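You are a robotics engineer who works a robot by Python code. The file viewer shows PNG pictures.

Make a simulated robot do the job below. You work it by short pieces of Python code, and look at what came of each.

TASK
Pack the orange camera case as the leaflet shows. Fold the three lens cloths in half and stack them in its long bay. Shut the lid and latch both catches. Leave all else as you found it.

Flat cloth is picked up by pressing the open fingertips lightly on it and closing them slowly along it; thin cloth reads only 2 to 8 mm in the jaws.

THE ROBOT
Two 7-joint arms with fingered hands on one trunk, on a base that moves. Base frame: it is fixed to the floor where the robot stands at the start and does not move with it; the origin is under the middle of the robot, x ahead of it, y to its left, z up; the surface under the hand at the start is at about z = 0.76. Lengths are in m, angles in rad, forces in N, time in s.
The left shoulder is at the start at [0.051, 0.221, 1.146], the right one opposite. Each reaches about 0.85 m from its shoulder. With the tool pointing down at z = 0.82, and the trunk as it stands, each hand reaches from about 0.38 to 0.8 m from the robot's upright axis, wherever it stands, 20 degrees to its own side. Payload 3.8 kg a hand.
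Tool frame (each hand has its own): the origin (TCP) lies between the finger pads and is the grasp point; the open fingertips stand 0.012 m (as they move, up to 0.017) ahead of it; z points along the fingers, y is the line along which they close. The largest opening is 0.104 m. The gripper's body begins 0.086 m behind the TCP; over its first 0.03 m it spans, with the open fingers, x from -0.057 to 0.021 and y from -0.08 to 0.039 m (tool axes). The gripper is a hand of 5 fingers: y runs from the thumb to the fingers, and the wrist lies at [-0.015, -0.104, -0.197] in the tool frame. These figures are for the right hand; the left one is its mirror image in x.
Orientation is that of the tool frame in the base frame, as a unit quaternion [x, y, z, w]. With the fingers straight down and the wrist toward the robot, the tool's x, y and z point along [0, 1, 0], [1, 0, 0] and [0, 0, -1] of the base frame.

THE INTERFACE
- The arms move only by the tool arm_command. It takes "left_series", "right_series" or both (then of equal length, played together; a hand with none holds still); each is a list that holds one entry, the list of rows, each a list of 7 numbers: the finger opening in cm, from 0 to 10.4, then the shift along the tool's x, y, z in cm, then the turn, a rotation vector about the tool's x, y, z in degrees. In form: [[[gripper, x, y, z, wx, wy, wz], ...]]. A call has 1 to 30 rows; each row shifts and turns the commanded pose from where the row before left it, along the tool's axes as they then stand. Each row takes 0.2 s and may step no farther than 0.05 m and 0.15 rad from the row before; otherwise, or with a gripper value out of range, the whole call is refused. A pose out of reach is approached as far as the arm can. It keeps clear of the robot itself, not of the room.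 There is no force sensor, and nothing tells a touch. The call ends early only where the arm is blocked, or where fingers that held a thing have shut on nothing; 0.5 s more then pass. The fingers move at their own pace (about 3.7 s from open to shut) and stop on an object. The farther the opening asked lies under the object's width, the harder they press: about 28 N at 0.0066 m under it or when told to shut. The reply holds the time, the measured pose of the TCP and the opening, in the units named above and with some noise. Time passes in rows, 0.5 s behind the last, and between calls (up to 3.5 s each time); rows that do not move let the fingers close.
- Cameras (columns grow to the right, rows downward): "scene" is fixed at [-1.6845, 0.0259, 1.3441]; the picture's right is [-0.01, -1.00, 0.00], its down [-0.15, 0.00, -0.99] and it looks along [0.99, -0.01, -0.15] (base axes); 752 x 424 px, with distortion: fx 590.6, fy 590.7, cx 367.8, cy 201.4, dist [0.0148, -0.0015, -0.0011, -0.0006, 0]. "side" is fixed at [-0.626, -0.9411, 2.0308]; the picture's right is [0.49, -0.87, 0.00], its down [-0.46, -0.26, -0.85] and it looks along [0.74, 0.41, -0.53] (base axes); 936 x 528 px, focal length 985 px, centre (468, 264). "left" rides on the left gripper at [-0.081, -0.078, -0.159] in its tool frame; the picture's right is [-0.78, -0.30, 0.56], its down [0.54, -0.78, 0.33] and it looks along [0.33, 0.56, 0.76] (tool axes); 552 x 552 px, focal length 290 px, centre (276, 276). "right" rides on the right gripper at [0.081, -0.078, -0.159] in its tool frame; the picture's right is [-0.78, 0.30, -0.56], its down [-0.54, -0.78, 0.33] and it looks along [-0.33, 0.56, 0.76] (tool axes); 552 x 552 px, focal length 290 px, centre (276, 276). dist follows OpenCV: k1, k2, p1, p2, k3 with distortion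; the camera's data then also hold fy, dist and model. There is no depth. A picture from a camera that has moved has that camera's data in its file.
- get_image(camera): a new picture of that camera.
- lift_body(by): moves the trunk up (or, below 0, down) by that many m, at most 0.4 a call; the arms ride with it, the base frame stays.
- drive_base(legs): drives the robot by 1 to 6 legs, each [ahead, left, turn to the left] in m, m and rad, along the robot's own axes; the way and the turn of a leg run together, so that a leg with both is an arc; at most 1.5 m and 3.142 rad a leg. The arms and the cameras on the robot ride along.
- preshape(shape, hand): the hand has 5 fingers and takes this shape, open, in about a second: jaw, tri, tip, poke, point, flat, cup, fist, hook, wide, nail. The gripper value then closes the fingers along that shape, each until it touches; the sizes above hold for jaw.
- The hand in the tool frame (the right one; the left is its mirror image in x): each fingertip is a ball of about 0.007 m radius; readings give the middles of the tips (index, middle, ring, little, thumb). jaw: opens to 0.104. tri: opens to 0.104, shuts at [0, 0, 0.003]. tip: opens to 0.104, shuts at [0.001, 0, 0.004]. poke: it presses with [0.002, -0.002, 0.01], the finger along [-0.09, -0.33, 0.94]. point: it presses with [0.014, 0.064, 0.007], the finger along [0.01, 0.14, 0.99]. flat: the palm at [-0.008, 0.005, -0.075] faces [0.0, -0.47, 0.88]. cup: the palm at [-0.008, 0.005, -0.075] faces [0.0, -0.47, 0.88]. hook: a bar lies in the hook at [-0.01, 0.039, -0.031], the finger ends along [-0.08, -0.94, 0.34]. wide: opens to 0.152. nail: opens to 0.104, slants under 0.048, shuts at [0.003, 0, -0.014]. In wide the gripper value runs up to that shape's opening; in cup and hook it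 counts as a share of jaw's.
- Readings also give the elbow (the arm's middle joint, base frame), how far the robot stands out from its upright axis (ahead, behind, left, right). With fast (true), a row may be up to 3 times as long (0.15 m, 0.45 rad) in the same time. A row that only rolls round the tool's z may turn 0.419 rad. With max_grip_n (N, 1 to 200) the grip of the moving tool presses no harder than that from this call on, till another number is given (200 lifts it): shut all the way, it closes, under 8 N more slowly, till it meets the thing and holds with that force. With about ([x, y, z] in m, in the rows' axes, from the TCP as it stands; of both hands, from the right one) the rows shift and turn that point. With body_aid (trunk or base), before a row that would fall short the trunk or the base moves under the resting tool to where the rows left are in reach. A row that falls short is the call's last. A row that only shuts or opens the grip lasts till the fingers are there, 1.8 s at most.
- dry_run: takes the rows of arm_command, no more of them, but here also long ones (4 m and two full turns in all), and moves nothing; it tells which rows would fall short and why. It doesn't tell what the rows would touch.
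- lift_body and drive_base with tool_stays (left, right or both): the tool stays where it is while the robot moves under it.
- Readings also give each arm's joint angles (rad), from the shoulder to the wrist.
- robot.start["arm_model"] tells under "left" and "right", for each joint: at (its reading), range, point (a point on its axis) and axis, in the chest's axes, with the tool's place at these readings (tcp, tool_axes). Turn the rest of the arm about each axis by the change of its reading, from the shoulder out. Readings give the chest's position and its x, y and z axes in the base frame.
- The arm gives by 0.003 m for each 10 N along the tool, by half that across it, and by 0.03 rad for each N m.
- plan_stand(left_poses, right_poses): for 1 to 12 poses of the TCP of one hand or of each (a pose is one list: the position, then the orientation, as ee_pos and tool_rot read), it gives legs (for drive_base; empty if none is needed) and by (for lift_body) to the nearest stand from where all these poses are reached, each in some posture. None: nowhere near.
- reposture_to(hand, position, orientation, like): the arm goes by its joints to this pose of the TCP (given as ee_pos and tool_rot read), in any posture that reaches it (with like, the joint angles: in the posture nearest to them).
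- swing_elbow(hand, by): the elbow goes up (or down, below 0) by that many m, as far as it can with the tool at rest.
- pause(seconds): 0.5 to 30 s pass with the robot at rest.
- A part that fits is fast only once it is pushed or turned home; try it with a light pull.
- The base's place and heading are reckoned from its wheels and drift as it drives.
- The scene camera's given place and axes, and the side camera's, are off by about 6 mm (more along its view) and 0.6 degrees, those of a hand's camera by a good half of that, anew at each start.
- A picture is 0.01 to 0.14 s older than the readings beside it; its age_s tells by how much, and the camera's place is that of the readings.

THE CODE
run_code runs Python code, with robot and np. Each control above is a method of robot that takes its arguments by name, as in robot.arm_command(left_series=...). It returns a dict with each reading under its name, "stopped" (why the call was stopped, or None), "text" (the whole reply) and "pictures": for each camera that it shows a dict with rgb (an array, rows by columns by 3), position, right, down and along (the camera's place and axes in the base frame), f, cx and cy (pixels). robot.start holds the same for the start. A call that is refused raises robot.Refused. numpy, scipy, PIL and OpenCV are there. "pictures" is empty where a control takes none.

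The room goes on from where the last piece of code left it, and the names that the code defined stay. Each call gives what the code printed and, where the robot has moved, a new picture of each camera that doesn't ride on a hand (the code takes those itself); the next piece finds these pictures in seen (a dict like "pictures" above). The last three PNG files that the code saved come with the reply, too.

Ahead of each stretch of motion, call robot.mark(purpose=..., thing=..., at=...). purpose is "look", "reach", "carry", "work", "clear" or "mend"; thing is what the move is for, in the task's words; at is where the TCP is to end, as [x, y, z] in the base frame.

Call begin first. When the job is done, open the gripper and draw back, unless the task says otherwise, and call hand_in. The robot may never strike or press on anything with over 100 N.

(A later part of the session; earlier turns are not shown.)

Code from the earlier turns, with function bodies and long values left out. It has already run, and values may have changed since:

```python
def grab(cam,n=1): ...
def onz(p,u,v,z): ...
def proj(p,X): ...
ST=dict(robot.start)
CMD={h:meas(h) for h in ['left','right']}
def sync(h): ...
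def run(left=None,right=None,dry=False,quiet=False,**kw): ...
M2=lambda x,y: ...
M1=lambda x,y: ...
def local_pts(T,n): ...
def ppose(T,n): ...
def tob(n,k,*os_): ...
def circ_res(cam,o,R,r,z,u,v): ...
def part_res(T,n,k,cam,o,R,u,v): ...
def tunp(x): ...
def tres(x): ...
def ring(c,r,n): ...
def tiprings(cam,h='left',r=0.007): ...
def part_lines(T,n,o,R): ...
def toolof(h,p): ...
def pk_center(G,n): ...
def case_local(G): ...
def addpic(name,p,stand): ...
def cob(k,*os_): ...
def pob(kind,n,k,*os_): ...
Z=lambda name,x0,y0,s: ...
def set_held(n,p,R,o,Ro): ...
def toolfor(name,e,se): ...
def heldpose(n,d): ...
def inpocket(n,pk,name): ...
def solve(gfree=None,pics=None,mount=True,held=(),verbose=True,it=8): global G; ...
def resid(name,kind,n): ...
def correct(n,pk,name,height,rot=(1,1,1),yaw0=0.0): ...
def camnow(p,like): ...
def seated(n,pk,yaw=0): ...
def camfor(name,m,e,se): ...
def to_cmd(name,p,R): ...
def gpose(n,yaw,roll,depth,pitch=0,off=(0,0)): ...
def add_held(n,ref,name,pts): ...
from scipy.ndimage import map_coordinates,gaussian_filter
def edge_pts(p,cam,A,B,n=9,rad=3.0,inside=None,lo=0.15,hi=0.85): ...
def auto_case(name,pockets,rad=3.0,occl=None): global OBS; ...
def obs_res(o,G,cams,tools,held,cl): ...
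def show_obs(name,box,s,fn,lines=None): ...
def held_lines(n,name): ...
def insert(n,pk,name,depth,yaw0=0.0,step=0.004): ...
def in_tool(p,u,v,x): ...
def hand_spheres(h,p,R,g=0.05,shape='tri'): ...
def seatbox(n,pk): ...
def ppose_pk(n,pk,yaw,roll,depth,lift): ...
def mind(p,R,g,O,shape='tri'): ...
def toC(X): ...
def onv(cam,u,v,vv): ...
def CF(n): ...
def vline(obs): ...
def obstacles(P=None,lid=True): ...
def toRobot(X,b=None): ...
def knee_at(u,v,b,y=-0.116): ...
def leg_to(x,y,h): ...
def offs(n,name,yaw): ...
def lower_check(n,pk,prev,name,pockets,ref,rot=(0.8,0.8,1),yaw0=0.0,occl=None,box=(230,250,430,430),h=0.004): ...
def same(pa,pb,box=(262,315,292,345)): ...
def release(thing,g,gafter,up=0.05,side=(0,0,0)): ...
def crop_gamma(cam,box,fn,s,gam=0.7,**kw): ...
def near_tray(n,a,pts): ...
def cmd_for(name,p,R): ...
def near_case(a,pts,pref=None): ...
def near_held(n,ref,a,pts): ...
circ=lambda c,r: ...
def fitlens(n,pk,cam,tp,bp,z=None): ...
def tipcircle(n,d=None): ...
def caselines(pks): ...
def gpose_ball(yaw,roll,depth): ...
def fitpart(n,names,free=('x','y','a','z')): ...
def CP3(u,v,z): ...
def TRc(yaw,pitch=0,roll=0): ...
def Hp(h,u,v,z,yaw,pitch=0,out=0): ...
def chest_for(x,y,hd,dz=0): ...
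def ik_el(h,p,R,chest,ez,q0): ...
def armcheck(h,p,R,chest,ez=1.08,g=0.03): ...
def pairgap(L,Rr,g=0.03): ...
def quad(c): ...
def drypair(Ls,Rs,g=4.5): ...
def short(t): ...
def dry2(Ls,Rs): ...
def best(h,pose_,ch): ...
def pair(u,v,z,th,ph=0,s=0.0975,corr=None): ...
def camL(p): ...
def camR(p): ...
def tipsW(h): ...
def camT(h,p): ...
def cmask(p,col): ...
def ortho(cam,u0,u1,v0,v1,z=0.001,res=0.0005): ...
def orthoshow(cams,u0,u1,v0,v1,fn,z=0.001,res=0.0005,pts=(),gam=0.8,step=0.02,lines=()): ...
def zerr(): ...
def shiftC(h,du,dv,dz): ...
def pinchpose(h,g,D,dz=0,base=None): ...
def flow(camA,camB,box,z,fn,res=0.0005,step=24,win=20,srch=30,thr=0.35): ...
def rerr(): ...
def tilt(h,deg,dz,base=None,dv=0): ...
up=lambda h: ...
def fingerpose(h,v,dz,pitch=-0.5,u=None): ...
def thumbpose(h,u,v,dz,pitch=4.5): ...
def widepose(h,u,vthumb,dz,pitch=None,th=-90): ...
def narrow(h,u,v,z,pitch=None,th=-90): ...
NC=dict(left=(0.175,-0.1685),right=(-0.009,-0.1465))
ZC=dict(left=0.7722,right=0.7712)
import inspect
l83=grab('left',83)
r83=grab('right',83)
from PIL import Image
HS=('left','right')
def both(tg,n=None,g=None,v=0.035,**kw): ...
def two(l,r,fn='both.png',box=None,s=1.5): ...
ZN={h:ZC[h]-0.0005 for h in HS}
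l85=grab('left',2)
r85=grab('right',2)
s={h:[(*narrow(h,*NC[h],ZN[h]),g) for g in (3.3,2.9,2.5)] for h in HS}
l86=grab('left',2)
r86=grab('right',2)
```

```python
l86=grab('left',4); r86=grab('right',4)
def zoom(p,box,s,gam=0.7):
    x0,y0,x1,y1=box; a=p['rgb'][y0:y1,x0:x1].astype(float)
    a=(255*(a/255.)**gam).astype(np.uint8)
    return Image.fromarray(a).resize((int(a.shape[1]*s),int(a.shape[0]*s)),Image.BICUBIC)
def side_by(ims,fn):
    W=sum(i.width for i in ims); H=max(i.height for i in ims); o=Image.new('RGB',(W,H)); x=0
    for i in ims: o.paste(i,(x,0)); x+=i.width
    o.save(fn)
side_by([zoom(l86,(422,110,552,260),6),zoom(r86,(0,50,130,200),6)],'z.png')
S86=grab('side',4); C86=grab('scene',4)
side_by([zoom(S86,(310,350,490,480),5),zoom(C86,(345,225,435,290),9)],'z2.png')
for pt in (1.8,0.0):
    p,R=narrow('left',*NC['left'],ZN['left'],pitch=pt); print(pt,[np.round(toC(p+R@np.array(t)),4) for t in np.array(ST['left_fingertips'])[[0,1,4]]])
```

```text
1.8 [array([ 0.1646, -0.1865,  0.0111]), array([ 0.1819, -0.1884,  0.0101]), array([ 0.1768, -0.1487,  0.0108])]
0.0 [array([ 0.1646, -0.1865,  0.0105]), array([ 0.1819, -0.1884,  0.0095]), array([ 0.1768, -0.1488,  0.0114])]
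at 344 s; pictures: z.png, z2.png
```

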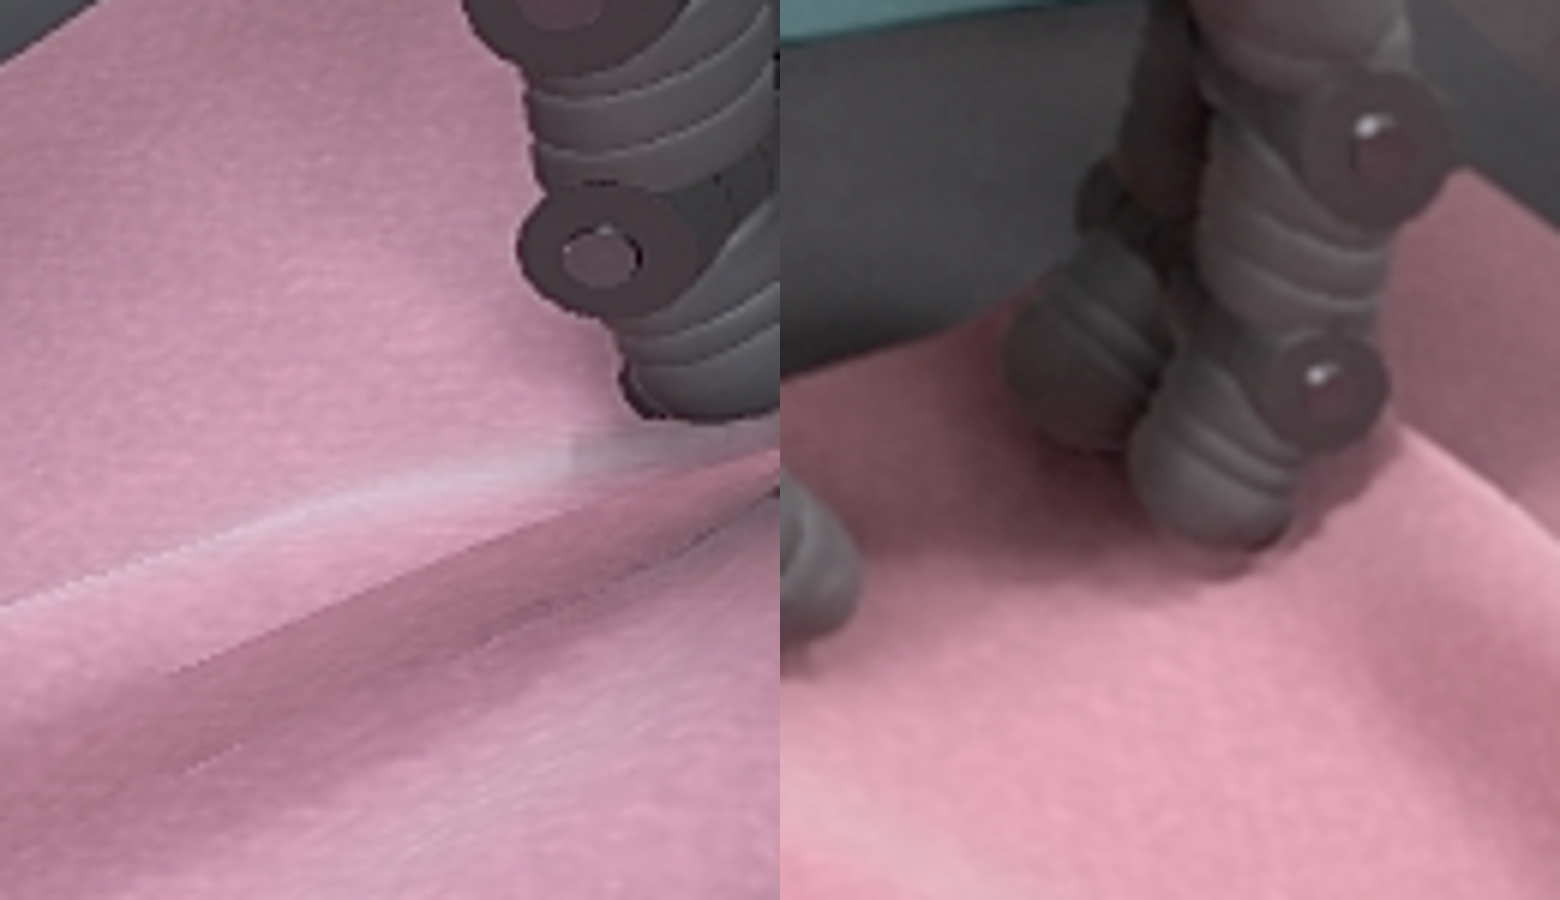

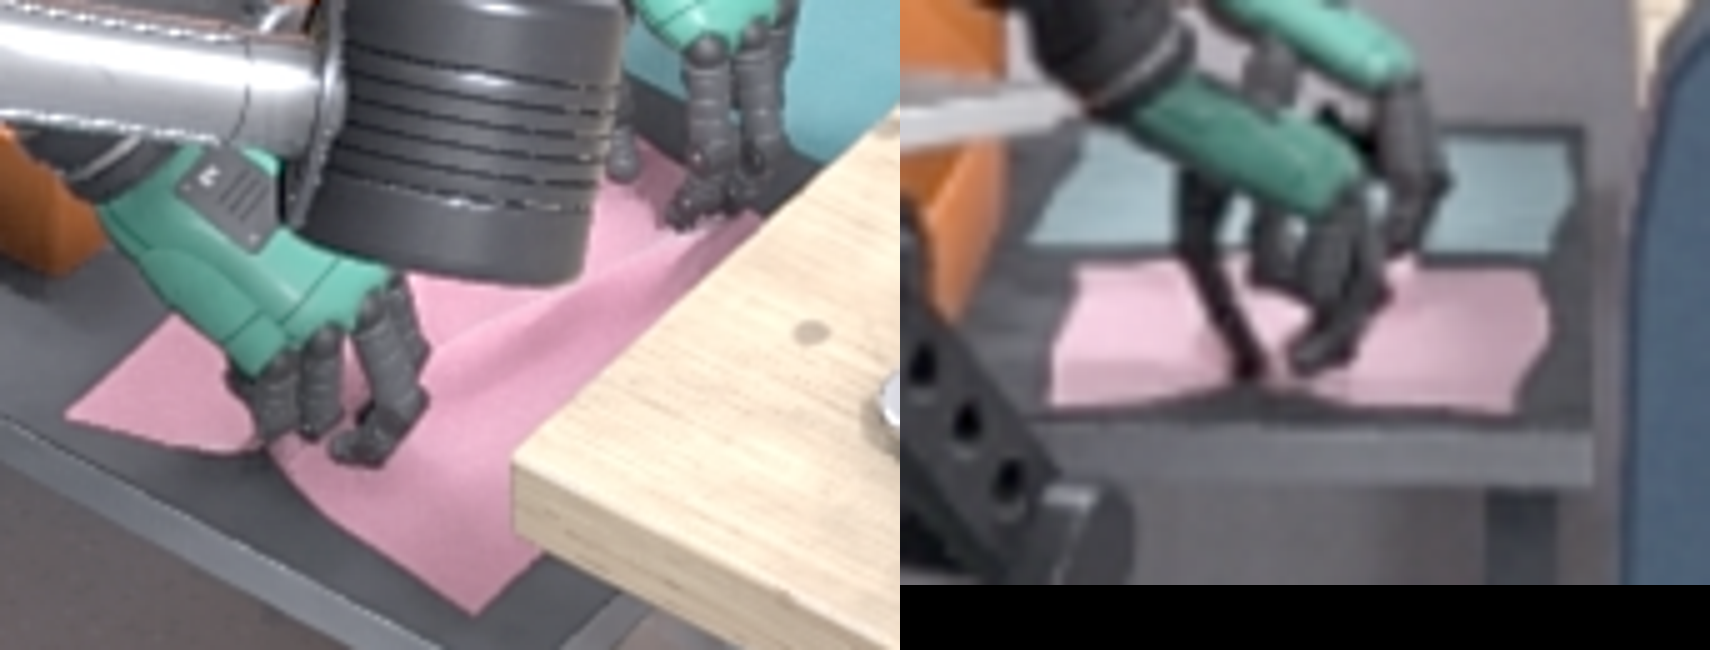

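```python
flow(camT('left',l85),camT('left',l86),(0.06,0.22,-0.28,-0.05),0.002,'f1.png',step=16,win=14,srch=30,thr=0.3)
flow(camT('right',r85),camT('right',r86),(-0.06,0.10,-0.27,-0.04),0.002,'f2.png',step=16,win=14,srch=40,thr=0.3)
```

```text
at 344 s; pictures: f1.png, f2.png
```

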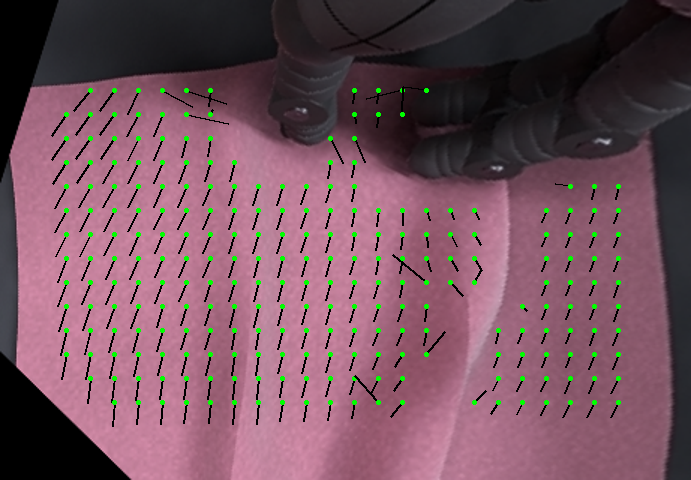

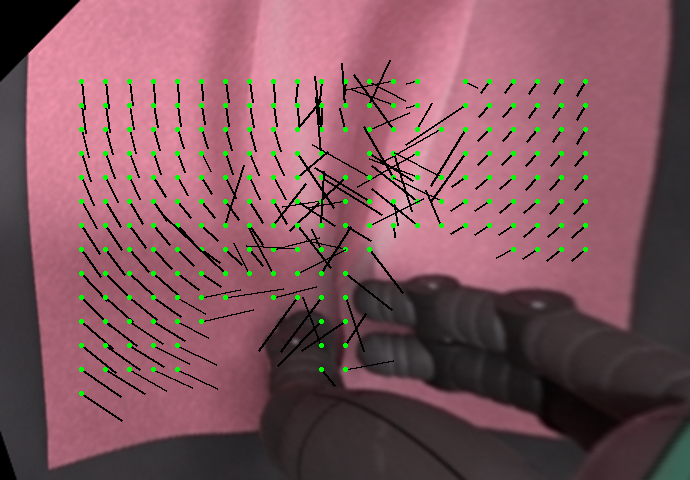

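```python
robot.mark(purpose='mend',thing='pink lens cloth, far end of the centre line',at=CMD['left'][0].tolist())
NC['left']=(0.171,-0.1685)
sL=[(*narrow('left',*NC['left'],ZN['left']+0.001,pitch=0.8),3.8)]*1+[(*narrow('left',*NC['left'],ZN['left']+0.001,pitch=0.8),3.8)]*2
ZN['left']=0.7698
sL+=[(*narrow('left',*NC['left'],ZN['left'],pitch=0.8),3.8)]
run(sL,None,quiet=True)
print(zerr(), rerr(), [ST[h+'_grip_width'] for h in HS], ST['stopped'])
for h in HS: print(h,[np.round(toC(t),4) for t in tipsW(h)])
l87=grab('left',3); r87=grab('right',3)
two(l87,r87,box=(200,200,400,450),s=4)
```

```text
NOTE ["left joints allow a turn about the tool's z of: [0.698, -2.618]"]
{'left': np.float64(1.4), 'right': np.float64(0.1)} {'left': [0.05, -0.18, 0.01], 'right': [-0.13, 0.1, -0.03]} [0.0384, 0.0139] None
left [array([ 0.1617, -0.1939,  0.0102]), array([ 0.1777, -0.1958,  0.0093]), array([ 0.1748, -0.1427,  0.0083])]
right [array([ 0.0018, -0.1601,  0.01  ]), array([-0.0162, -0.1617,  0.0091]), array([-0.0106, -0.1345,  0.0104])]
at 345 s; pictures: scene, side, both.png
```

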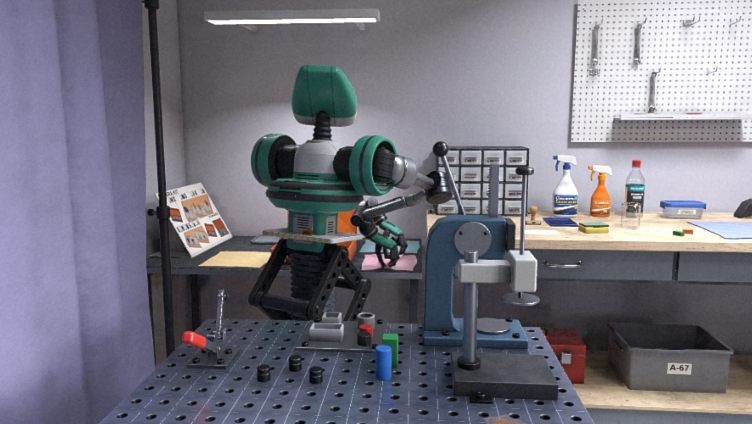

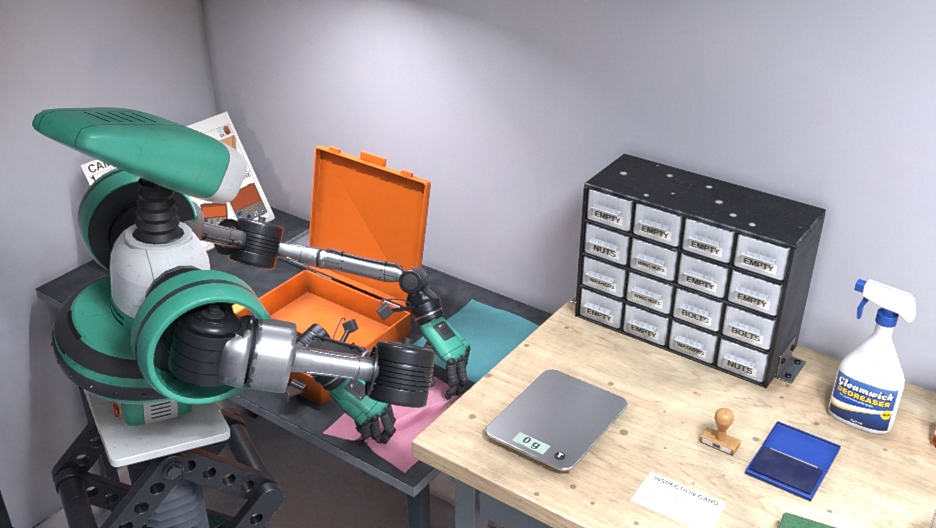

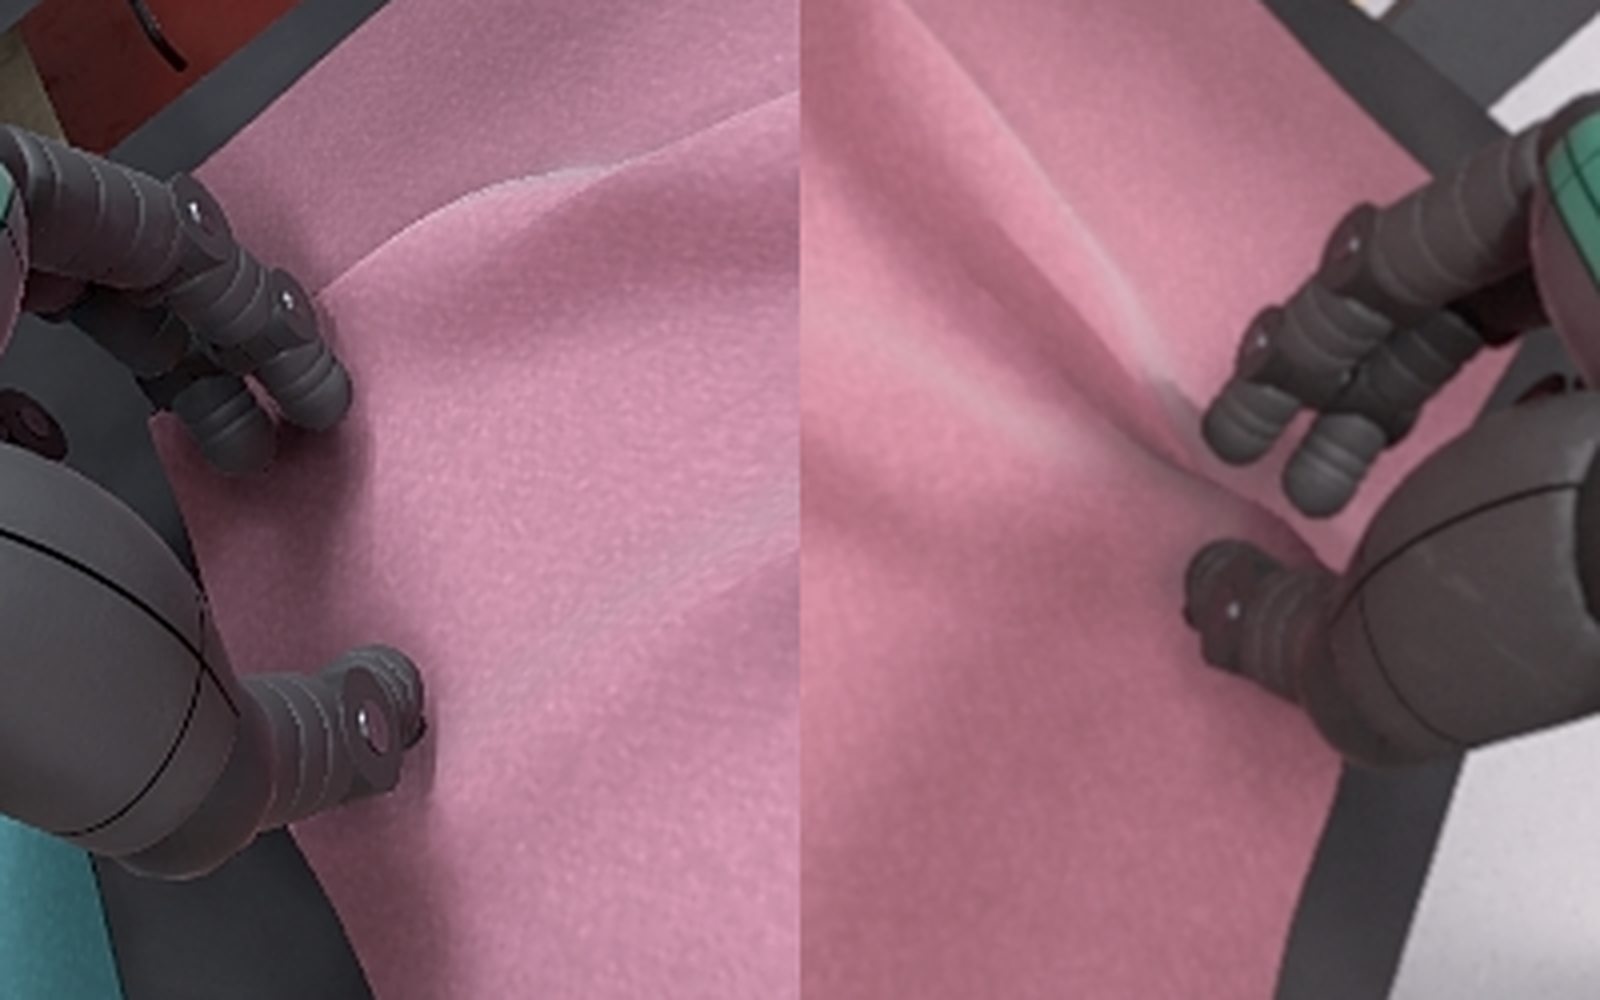

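```python
robot.mark(purpose='work',thing='pinch the pink lens cloth along its centre line',at=CMD['left'][0].tolist())
ZN['left']=0.7701
sL=[(*narrow('left',*NC['left'],ZN['left'],pitch=0.8),g) for g in (3.4,3.0,2.6)]
run(sL,None,quiet=True)
print(zerr(), rerr(), [ST[h+'_grip_width'] for h in HS], ST['stopped'])
for h in HS: print(h,[np.round(toC(t),4) for t in tipsW(h)])
l88=grab('left',3); r88=grab('right',3)
two(l88,r88,box=(200,200,400,450),s=4)
flow(camT('left',l87),camT('left',l88),(0.06,0.22,-0.28,-0.05),0.002,'f1.png',step=16,win=14,srch=30,thr=0.3)
```

```text
NOTE ["left joints allow a turn about the tool's z of: [0.698, -2.618]"]
{'left': np.float64(1.0), 'right': np.float64(0.1)} {'left': [0.05, -0.18, 0.01], 'right': [-0.13, 0.1, -0.03]} [0.0255, 0.0139] None
left [array([ 0.1614, -0.1876,  0.0097]), array([ 0.178 , -0.188 ,  0.0088]), array([ 0.1737, -0.1491,  0.009 ])]
right [array([ 0.0018, -0.16  ,  0.01  ]), array([-0.0162, -0.1616,  0.0091]), array([-0.0106, -0.1344,  0.0104])]
at 346 s; pictures: scene, side, both.png, f1.png
```

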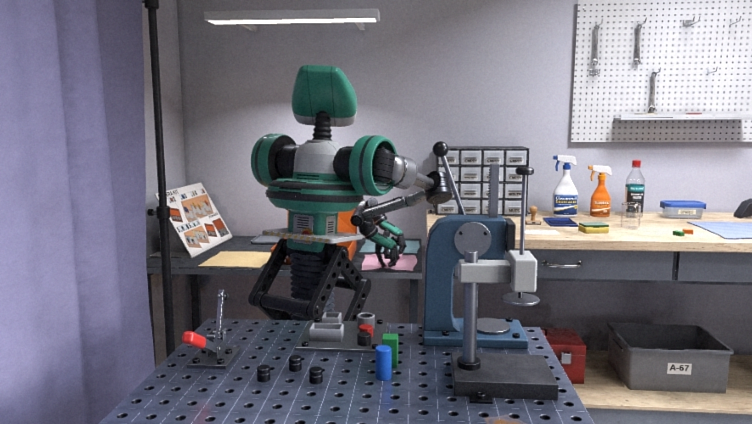

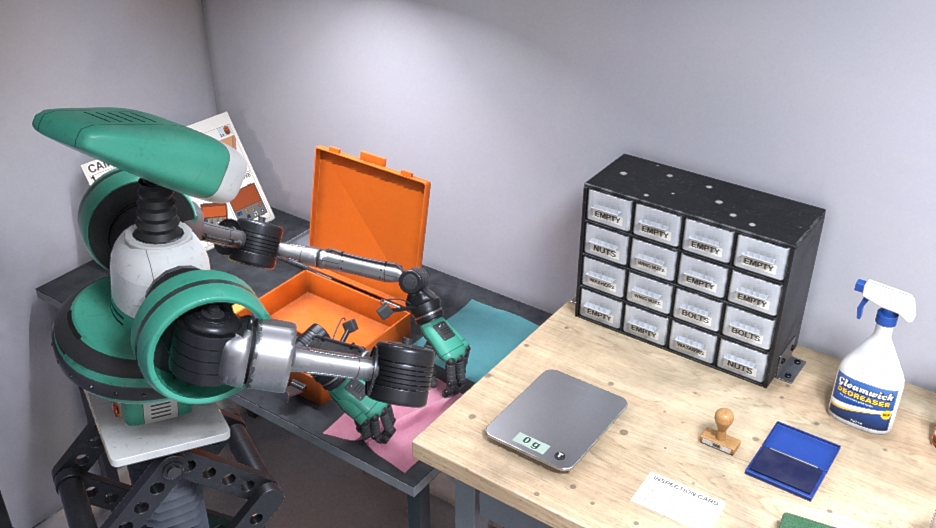

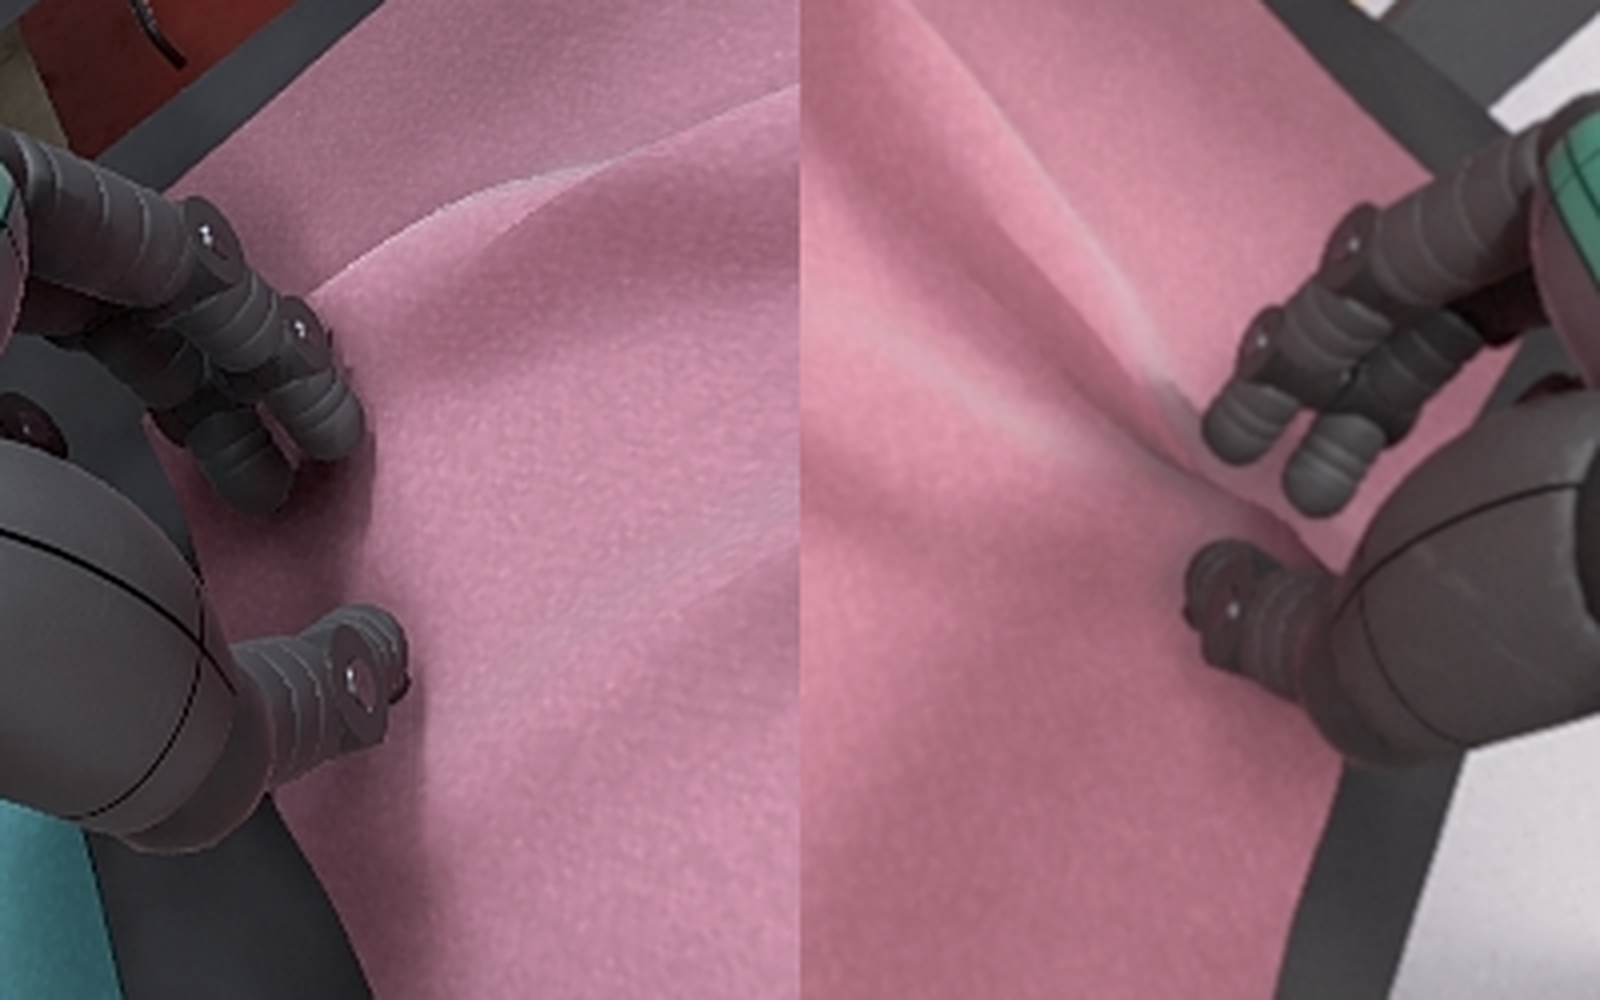

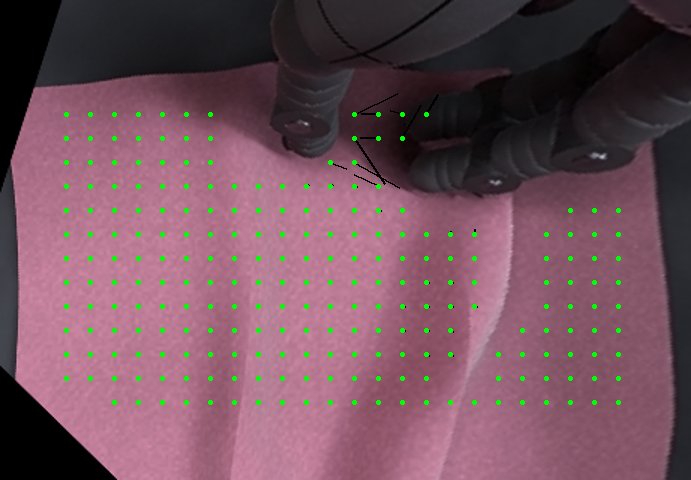

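```python
robot.mark(purpose='mend',thing='pink lens cloth, far end of the centre line',at=CMD['left'][0].tolist())
sL=[(*narrow('left',*NC['left'],0.7708,pitch=0.8),4.1)]*2+[(*narrow('left',*NC['left'],0.7700,pitch=2.0),4.1),(*narrow('left',*NC['left'],0.7690,pitch=3.4),4.1)]
run(sL,None,quiet=True)
print(zerr(), rerr(), [ST[h+'_grip_width'] for h in HS], ST['stopped'], ST['left_ee_pos'])
for h in HS: print(h,[np.round(toC(t),4) for t in tipsW(h)])
l89=grab('left',3); r89=grab('right',3)
two(l89,r89,box=(200,200,400,450),s=4)
flow(camT('left',l88),camT('left',l89),(0.06,0.22,-0.28,-0.05),0.002,'f1.png',step=16,win=14,srch=30,thr=0.3)
```

```text
NOTE ["left joints allow a turn about the tool's z of: [0.698, -2.793]"]
{'left': np.float64(2.0), 'right': np.float64(0.1)} {'left': [0.1, -0.15, -0.14], 'right': [-0.13, 0.1, -0.03]} [0.0364, 0.0139] None [0.7048, -0.1235, 0.771]
left [array([ 0.1593, -0.1952,  0.011 ]), array([ 0.1766, -0.1976,  0.0088]), array([ 0.1743, -0.1493,  0.0099])]
right [array([ 0.0016, -0.1602,  0.01  ]), array([-0.0164, -0.1618,  0.0091]), array([-0.0108, -0.1349,  0.0102])]
at 348 s; pictures: scene, side, both.png, f1.png
```

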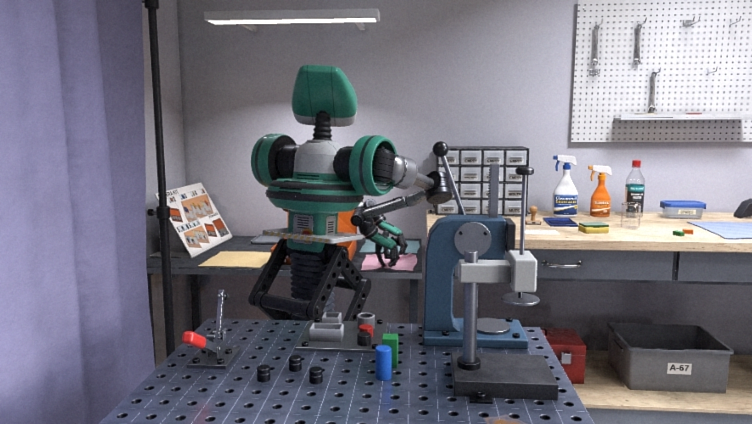

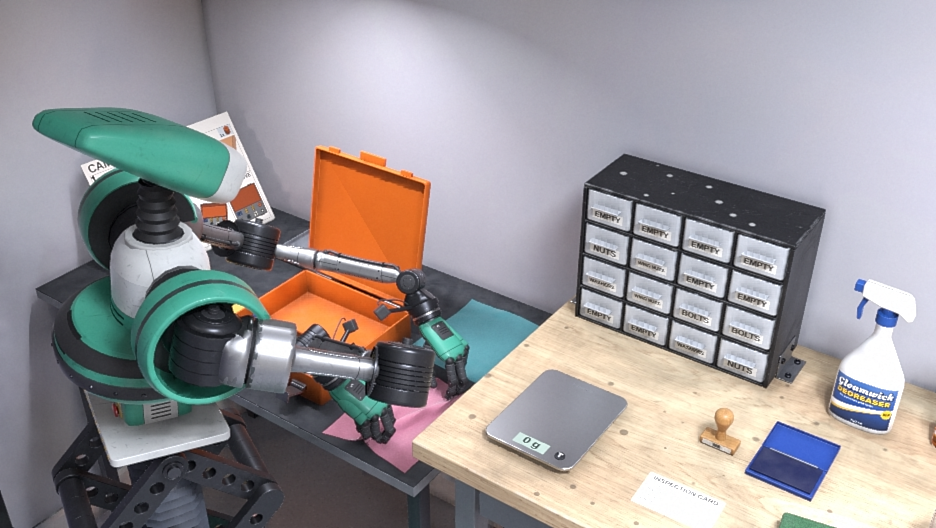

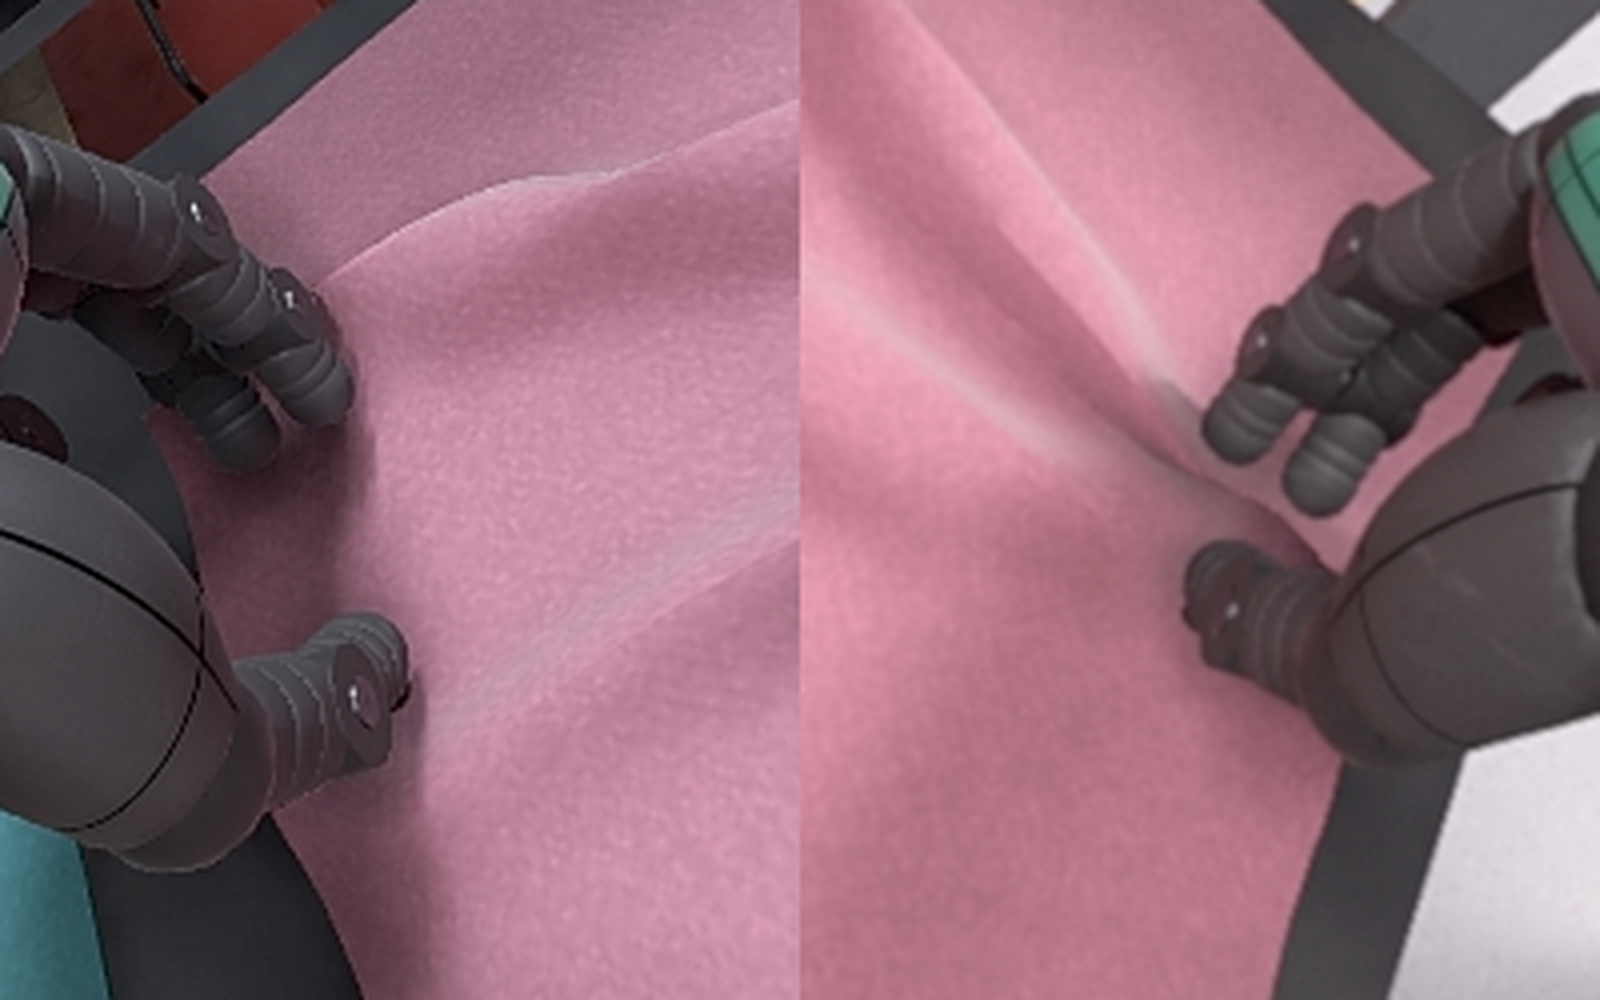

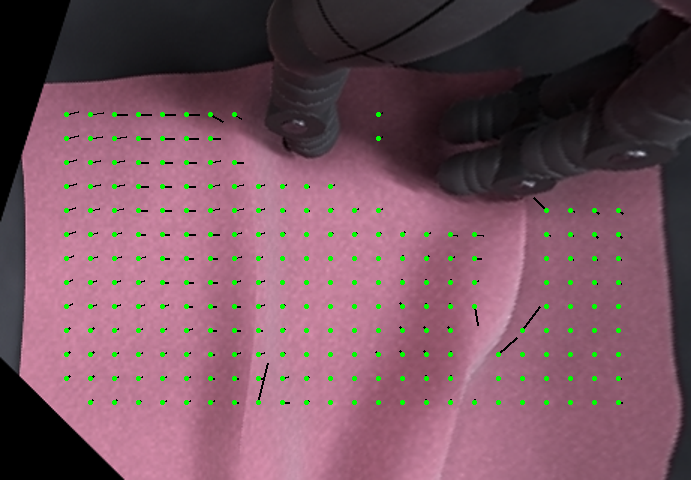

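```python
robot.mark(purpose='work',thing='pinch the pink lens cloth along its centre line',at=CMD['left'][0].tolist())
u0,v0=NC['left']
sL=[(*narrow('left',u0,v0-(4.1-g)/200,0.7695,pitch=3.4),g) for g in (3.6,3.1,2.6)]
run(sL,None,quiet=True)
print(zerr(), rerr(), [ST[h+'_grip_width'] for h in HS], ST['stopped'], ST['left_ee_pos'])
for h in HS: print(h,[np.round(toC(t),4) for t in tipsW(h)])
l90=grab('left',3); r90=grab('right',3)
two(l90,r90,box=(200,200,400,450),s=4)
flow(camT('left',l89),camT('left',l90),(0.06,0.22,-0.28,-0.05),0.002,'f1.png',step=16,win=14,srch=30,thr=0.3)
```

```text
NOTE ["left joints allow a turn about the tool's z of: [0.698, -2.618]", 'stopped in row 3 (left hand): the held thing left the tool; the commanded pose is now the measured one']
STOPPED stopped in row 3 (left hand): the held thing left the tool; the commanded pose is now the measured one
{'left': np.float64(2.6), 'right': np.float64(0.2)} {'left': [-0.12, -0.13, -0.13], 'right': [-0.13, 0.1, -0.03]} [0.0262, 0.0139] stopped in row 3 (left hand): the held thing left the tool; the commanded pose is now the measured one [0.7046, -0.1297, 0.7721]
left [array([ 0.1605, -0.1962,  0.0123]), array([ 0.1764, -0.1995,  0.009 ]), array([ 0.1736, -0.1558,  0.0097])]
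right [array([ 0.0015, -0.1599,  0.0101]), array([-0.0166, -0.1615,  0.0092]), array([-0.011 , -0.1346,  0.0103])]
at 350 s; pictures: scene, side, both.png, f1.png
```

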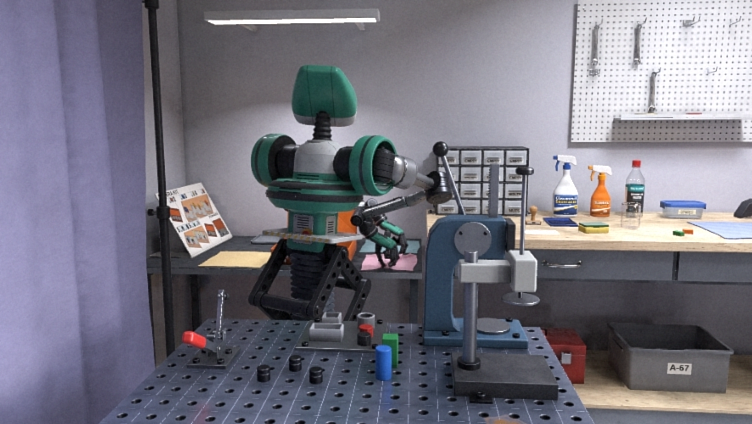

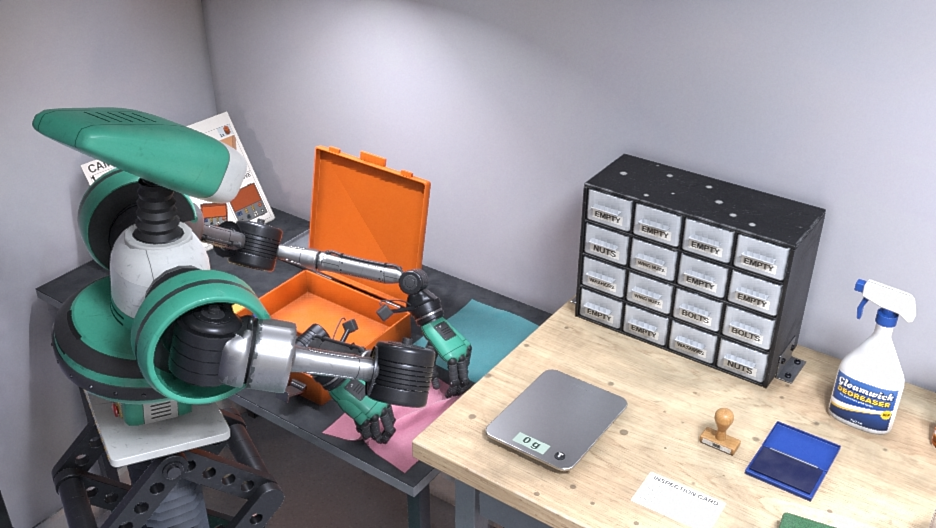

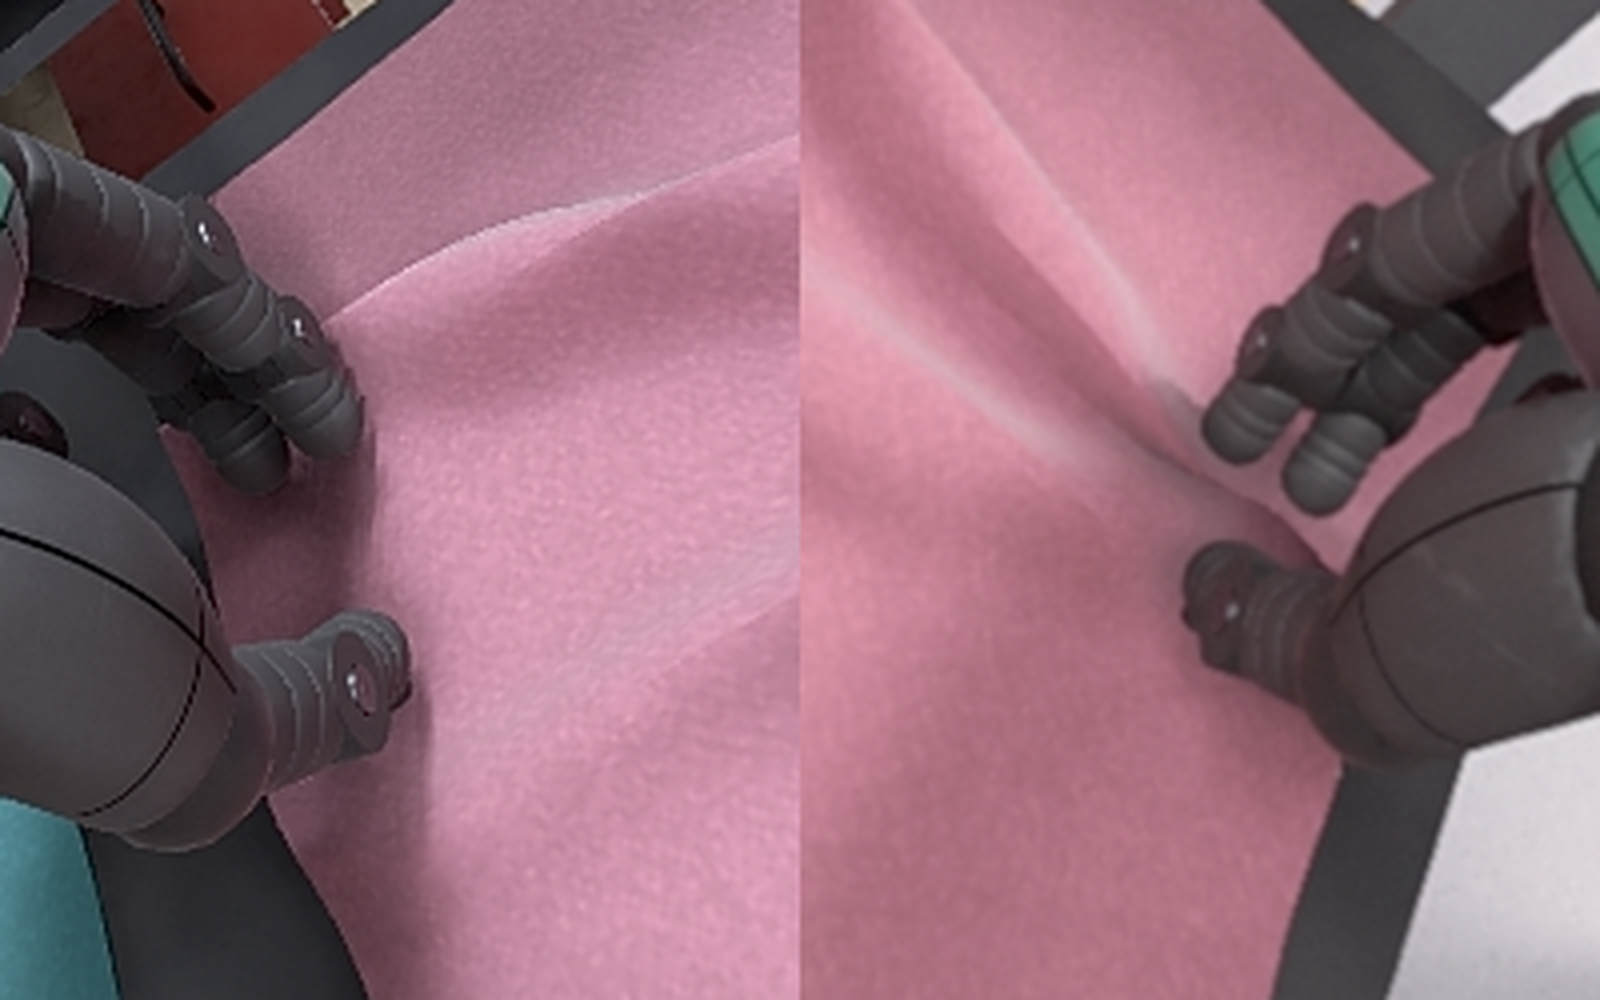

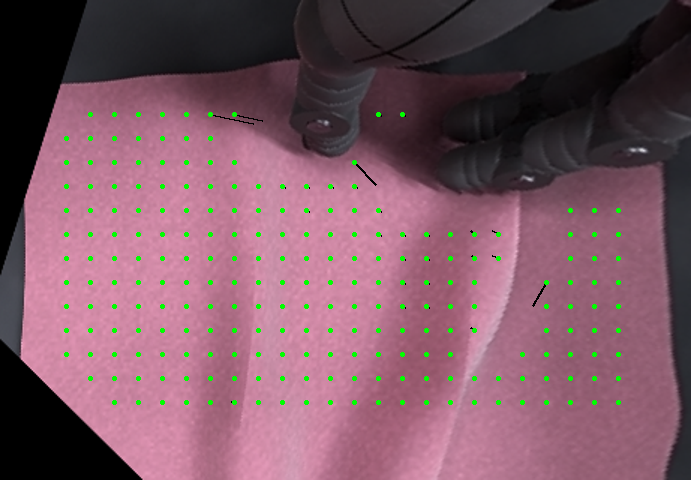

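```python
sync('left')
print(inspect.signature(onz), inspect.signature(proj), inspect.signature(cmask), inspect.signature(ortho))
import matplotlib
matplotlib.use('Agg')
import matplotlib.pyplot as plt
from scipy.ndimage import map_coordinates, gaussian_filter1d
def pinkness(rgb):
    a=rgb.astype(float); return a[...,0]-a[...,1]*0.0
def edge_scan(cam,axis,fixed_range,scan_range,z=0.002,step=0.001,chan=0,thr=None):
    # axis 'u': edge runs along u (scan in v); returns (t, pos)
    img=cam['rgb'].astype(float)[...,chan]
    ts=np.arange(*fixed_range,step); ss=np.arange(scan_range[0],scan_range[1],0.0001*np.sign(scan_range[1]-scan_range[0]))
    out=[]
    for t in ts:
        P=np.array([CP3(t,s,z) if axis=='u' else CP3(s,t,z) for s in ss[[0,-1]]])
        P=P[0]+np.linspace(0,1,len(ss))[:,None]*(P[1]-P[0])
        d=P-cam['position']; x=cam['cx']+cam['f']*(d@cam['right'])/(d@cam['along']); y=cam['cy']+cam['f']*(d@cam['down'])/(d@cam['along'])
        ok=(x>1)&(x<550)&(y>1)&(y<550)
        val=map_coordinates(img,[y-0.5,x-0.5],order=1)
        g=gaussian_filter1d(val,4,order=1); g[~ok]=0; g[:12]=0; g[-12:]=0
        i=np.argmin(g)
        if g[i]>-1.5: out.append(np.nan); continue
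        w=np.clip(-g[i-10:i+11],0,None)**2; out.append((ss[i-10:i+11]*w).sum()/w.sum())
    return ts,np.array(out)
fig,ax=plt.subplots(4,2,figsize=(16,13))
for k,(nm,cam,axis,fr,sr) in enumerate([('right edge l90',camT('left',l90),'u',(-0.05,0.2),(-0.25,-0.286)),('right edge l83',camT('left',l83),'u',(-0.05,0.2),(-0.25,-0.286)),('left edge r90',camT('right',r90),'u',(-0.06,0.09),(-0.07,-0.03)),('far edge l83',camT('left',l83),'v',(-0.22,-0.05),(0.19,0.218))]):
    t,p=edge_scan(cam,axis,fr,sr)
    ax[k,0].plot(t*1000,p*1000,'.-'); ax[k,0].set_title(nm); ax[k,0].grid()
    q=p.copy(); m=np.isnan(q); q[m]=np.interp(t[m],t[~m],q[~m])
    ax[k,1].plot(t*1000,gaussian_filter1d(q,1.5,order=1)*1000,'.-'); ax[k,1].set_ylim(-0.4,0.4); ax[k,1].grid()
plt.tight_layout(); plt.savefig('e.png',dpi=95); plt.close()
```

```text
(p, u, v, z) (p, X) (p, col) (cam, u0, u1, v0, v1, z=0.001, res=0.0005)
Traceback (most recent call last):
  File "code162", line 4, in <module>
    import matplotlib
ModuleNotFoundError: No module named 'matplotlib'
at 350 s; pictures: none, as the robot has not moved
```

```python
from PIL import ImageDraw
from scipy.ndimage import map_coordinates, gaussian_filter1d
def edge_scan(cam,axis,fixed_range,scan_range,z=0.002,step=0.001,chan=0):
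    img=cam['rgb'].astype(float)[...,chan]
    ts=np.arange(*fixed_range,step); ss=np.arange(scan_range[0],scan_range[1],0.0001*np.sign(scan_range[1]-scan_range[0]))
    out=[]
    C=np.array(cam['position']); Rr=np.array(cam['right']); Dd=np.array(cam['down']); A=np.array(cam['along'])
    for t in ts:
        P=np.array([CP3(t,s,z) if axis=='u' else CP3(s,t,z) for s in ss[[0,-1]]])
        P=P[0]+np.linspace(0,1,len(ss))[:,None]*(P[1]-P[0])
        d=P-C; x=cam['cx']+cam['f']*(d@Rr)/(d@A); y=cam['cy']+cam['f']*(d@Dd)/(d@A)
        ok=(x>3)&(x<548)&(y>3)&(y<548)
        val=map_coordinates(img,[y-0.5,x-0.5],order=1)
        g=gaussian_filter1d(val,4,order=1); g[~ok]=0; g[:12]=0; g[-12:]=0
        i=np.argmin(g)
        if g[i]>-1.5: out.append(np.nan); continue
        w=np.clip(-g[i-10:i+11],0,None)**2; out.append((ss[i-10:i+11]*w).sum()/w.sum())
    return ts,np.array(out)
def plot(x,y,title,ylim=None,W=760,H=280):
    im=Image.new('RGB',(W,H),'white'); d=ImageDraw.Draw(im); m=~np.isnan(y)
    x0,x1=x.min(),x.max(); y0,y1=ylim if ylim else (np.nanmin(y),np.nanmax(y))
    X=lambda a:40+(a-x0)/(x1-x0)*(W-50); Y=lambda b:H-20-(b-y0)/(y1-y0+1e-9)*(H-40)
    for g in np.arange(np.ceil(x0/10)*10,x1,10):
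        d.line([(X(g),20),(X(g),H-20)],fill=(220,220,220))
        if g%20==0: d.text((X(g)-8,H-16),'%d'%g,fill='black')
    for a,b in zip(x[m],y[m]): d.ellipse([X(a)-1.5,Y(b)-1.5,X(a)+1.5,Y(b)+1.5],fill='blue')
    d.text((45,3),title+'  y %.2f..%.2f'%(y0,y1),fill='black'); return im
o=Image.new('RGB',(1520,1120))
for k,(nm,cam,axis,fr,sr) in enumerate([('right edge l90',camT('left',l90),'u',(-0.05,0.17),(-0.25,-0.286)),('right edge l83',camT('left',l83),'u',(-0.02,0.16),(-0.25,-0.286)),('left edge r90',camT('right',r90),'u',(-0.055,0.08),(-0.07,-0.03)),('near edge r83',camT('right',r83),'v',(-0.11,-0.045),(-0.03,-0.055))]):
    t,p=edge_scan(cam,axis,fr,sr)
    q=p.copy(); m=np.isnan(q); q[m]=np.interp(t[m],t[~m],q[~m])
    o.paste(plot(t*1000,p*1000,nm),(0,280*k)); o.paste(plot(t*1000,gaussian_filter1d(q,1.5,order=1)*1000,'slope',(-0.3,0.3)),(760,280*k))
o.save('e.png')
```

```text
at 350 s; pictures: e.png
```

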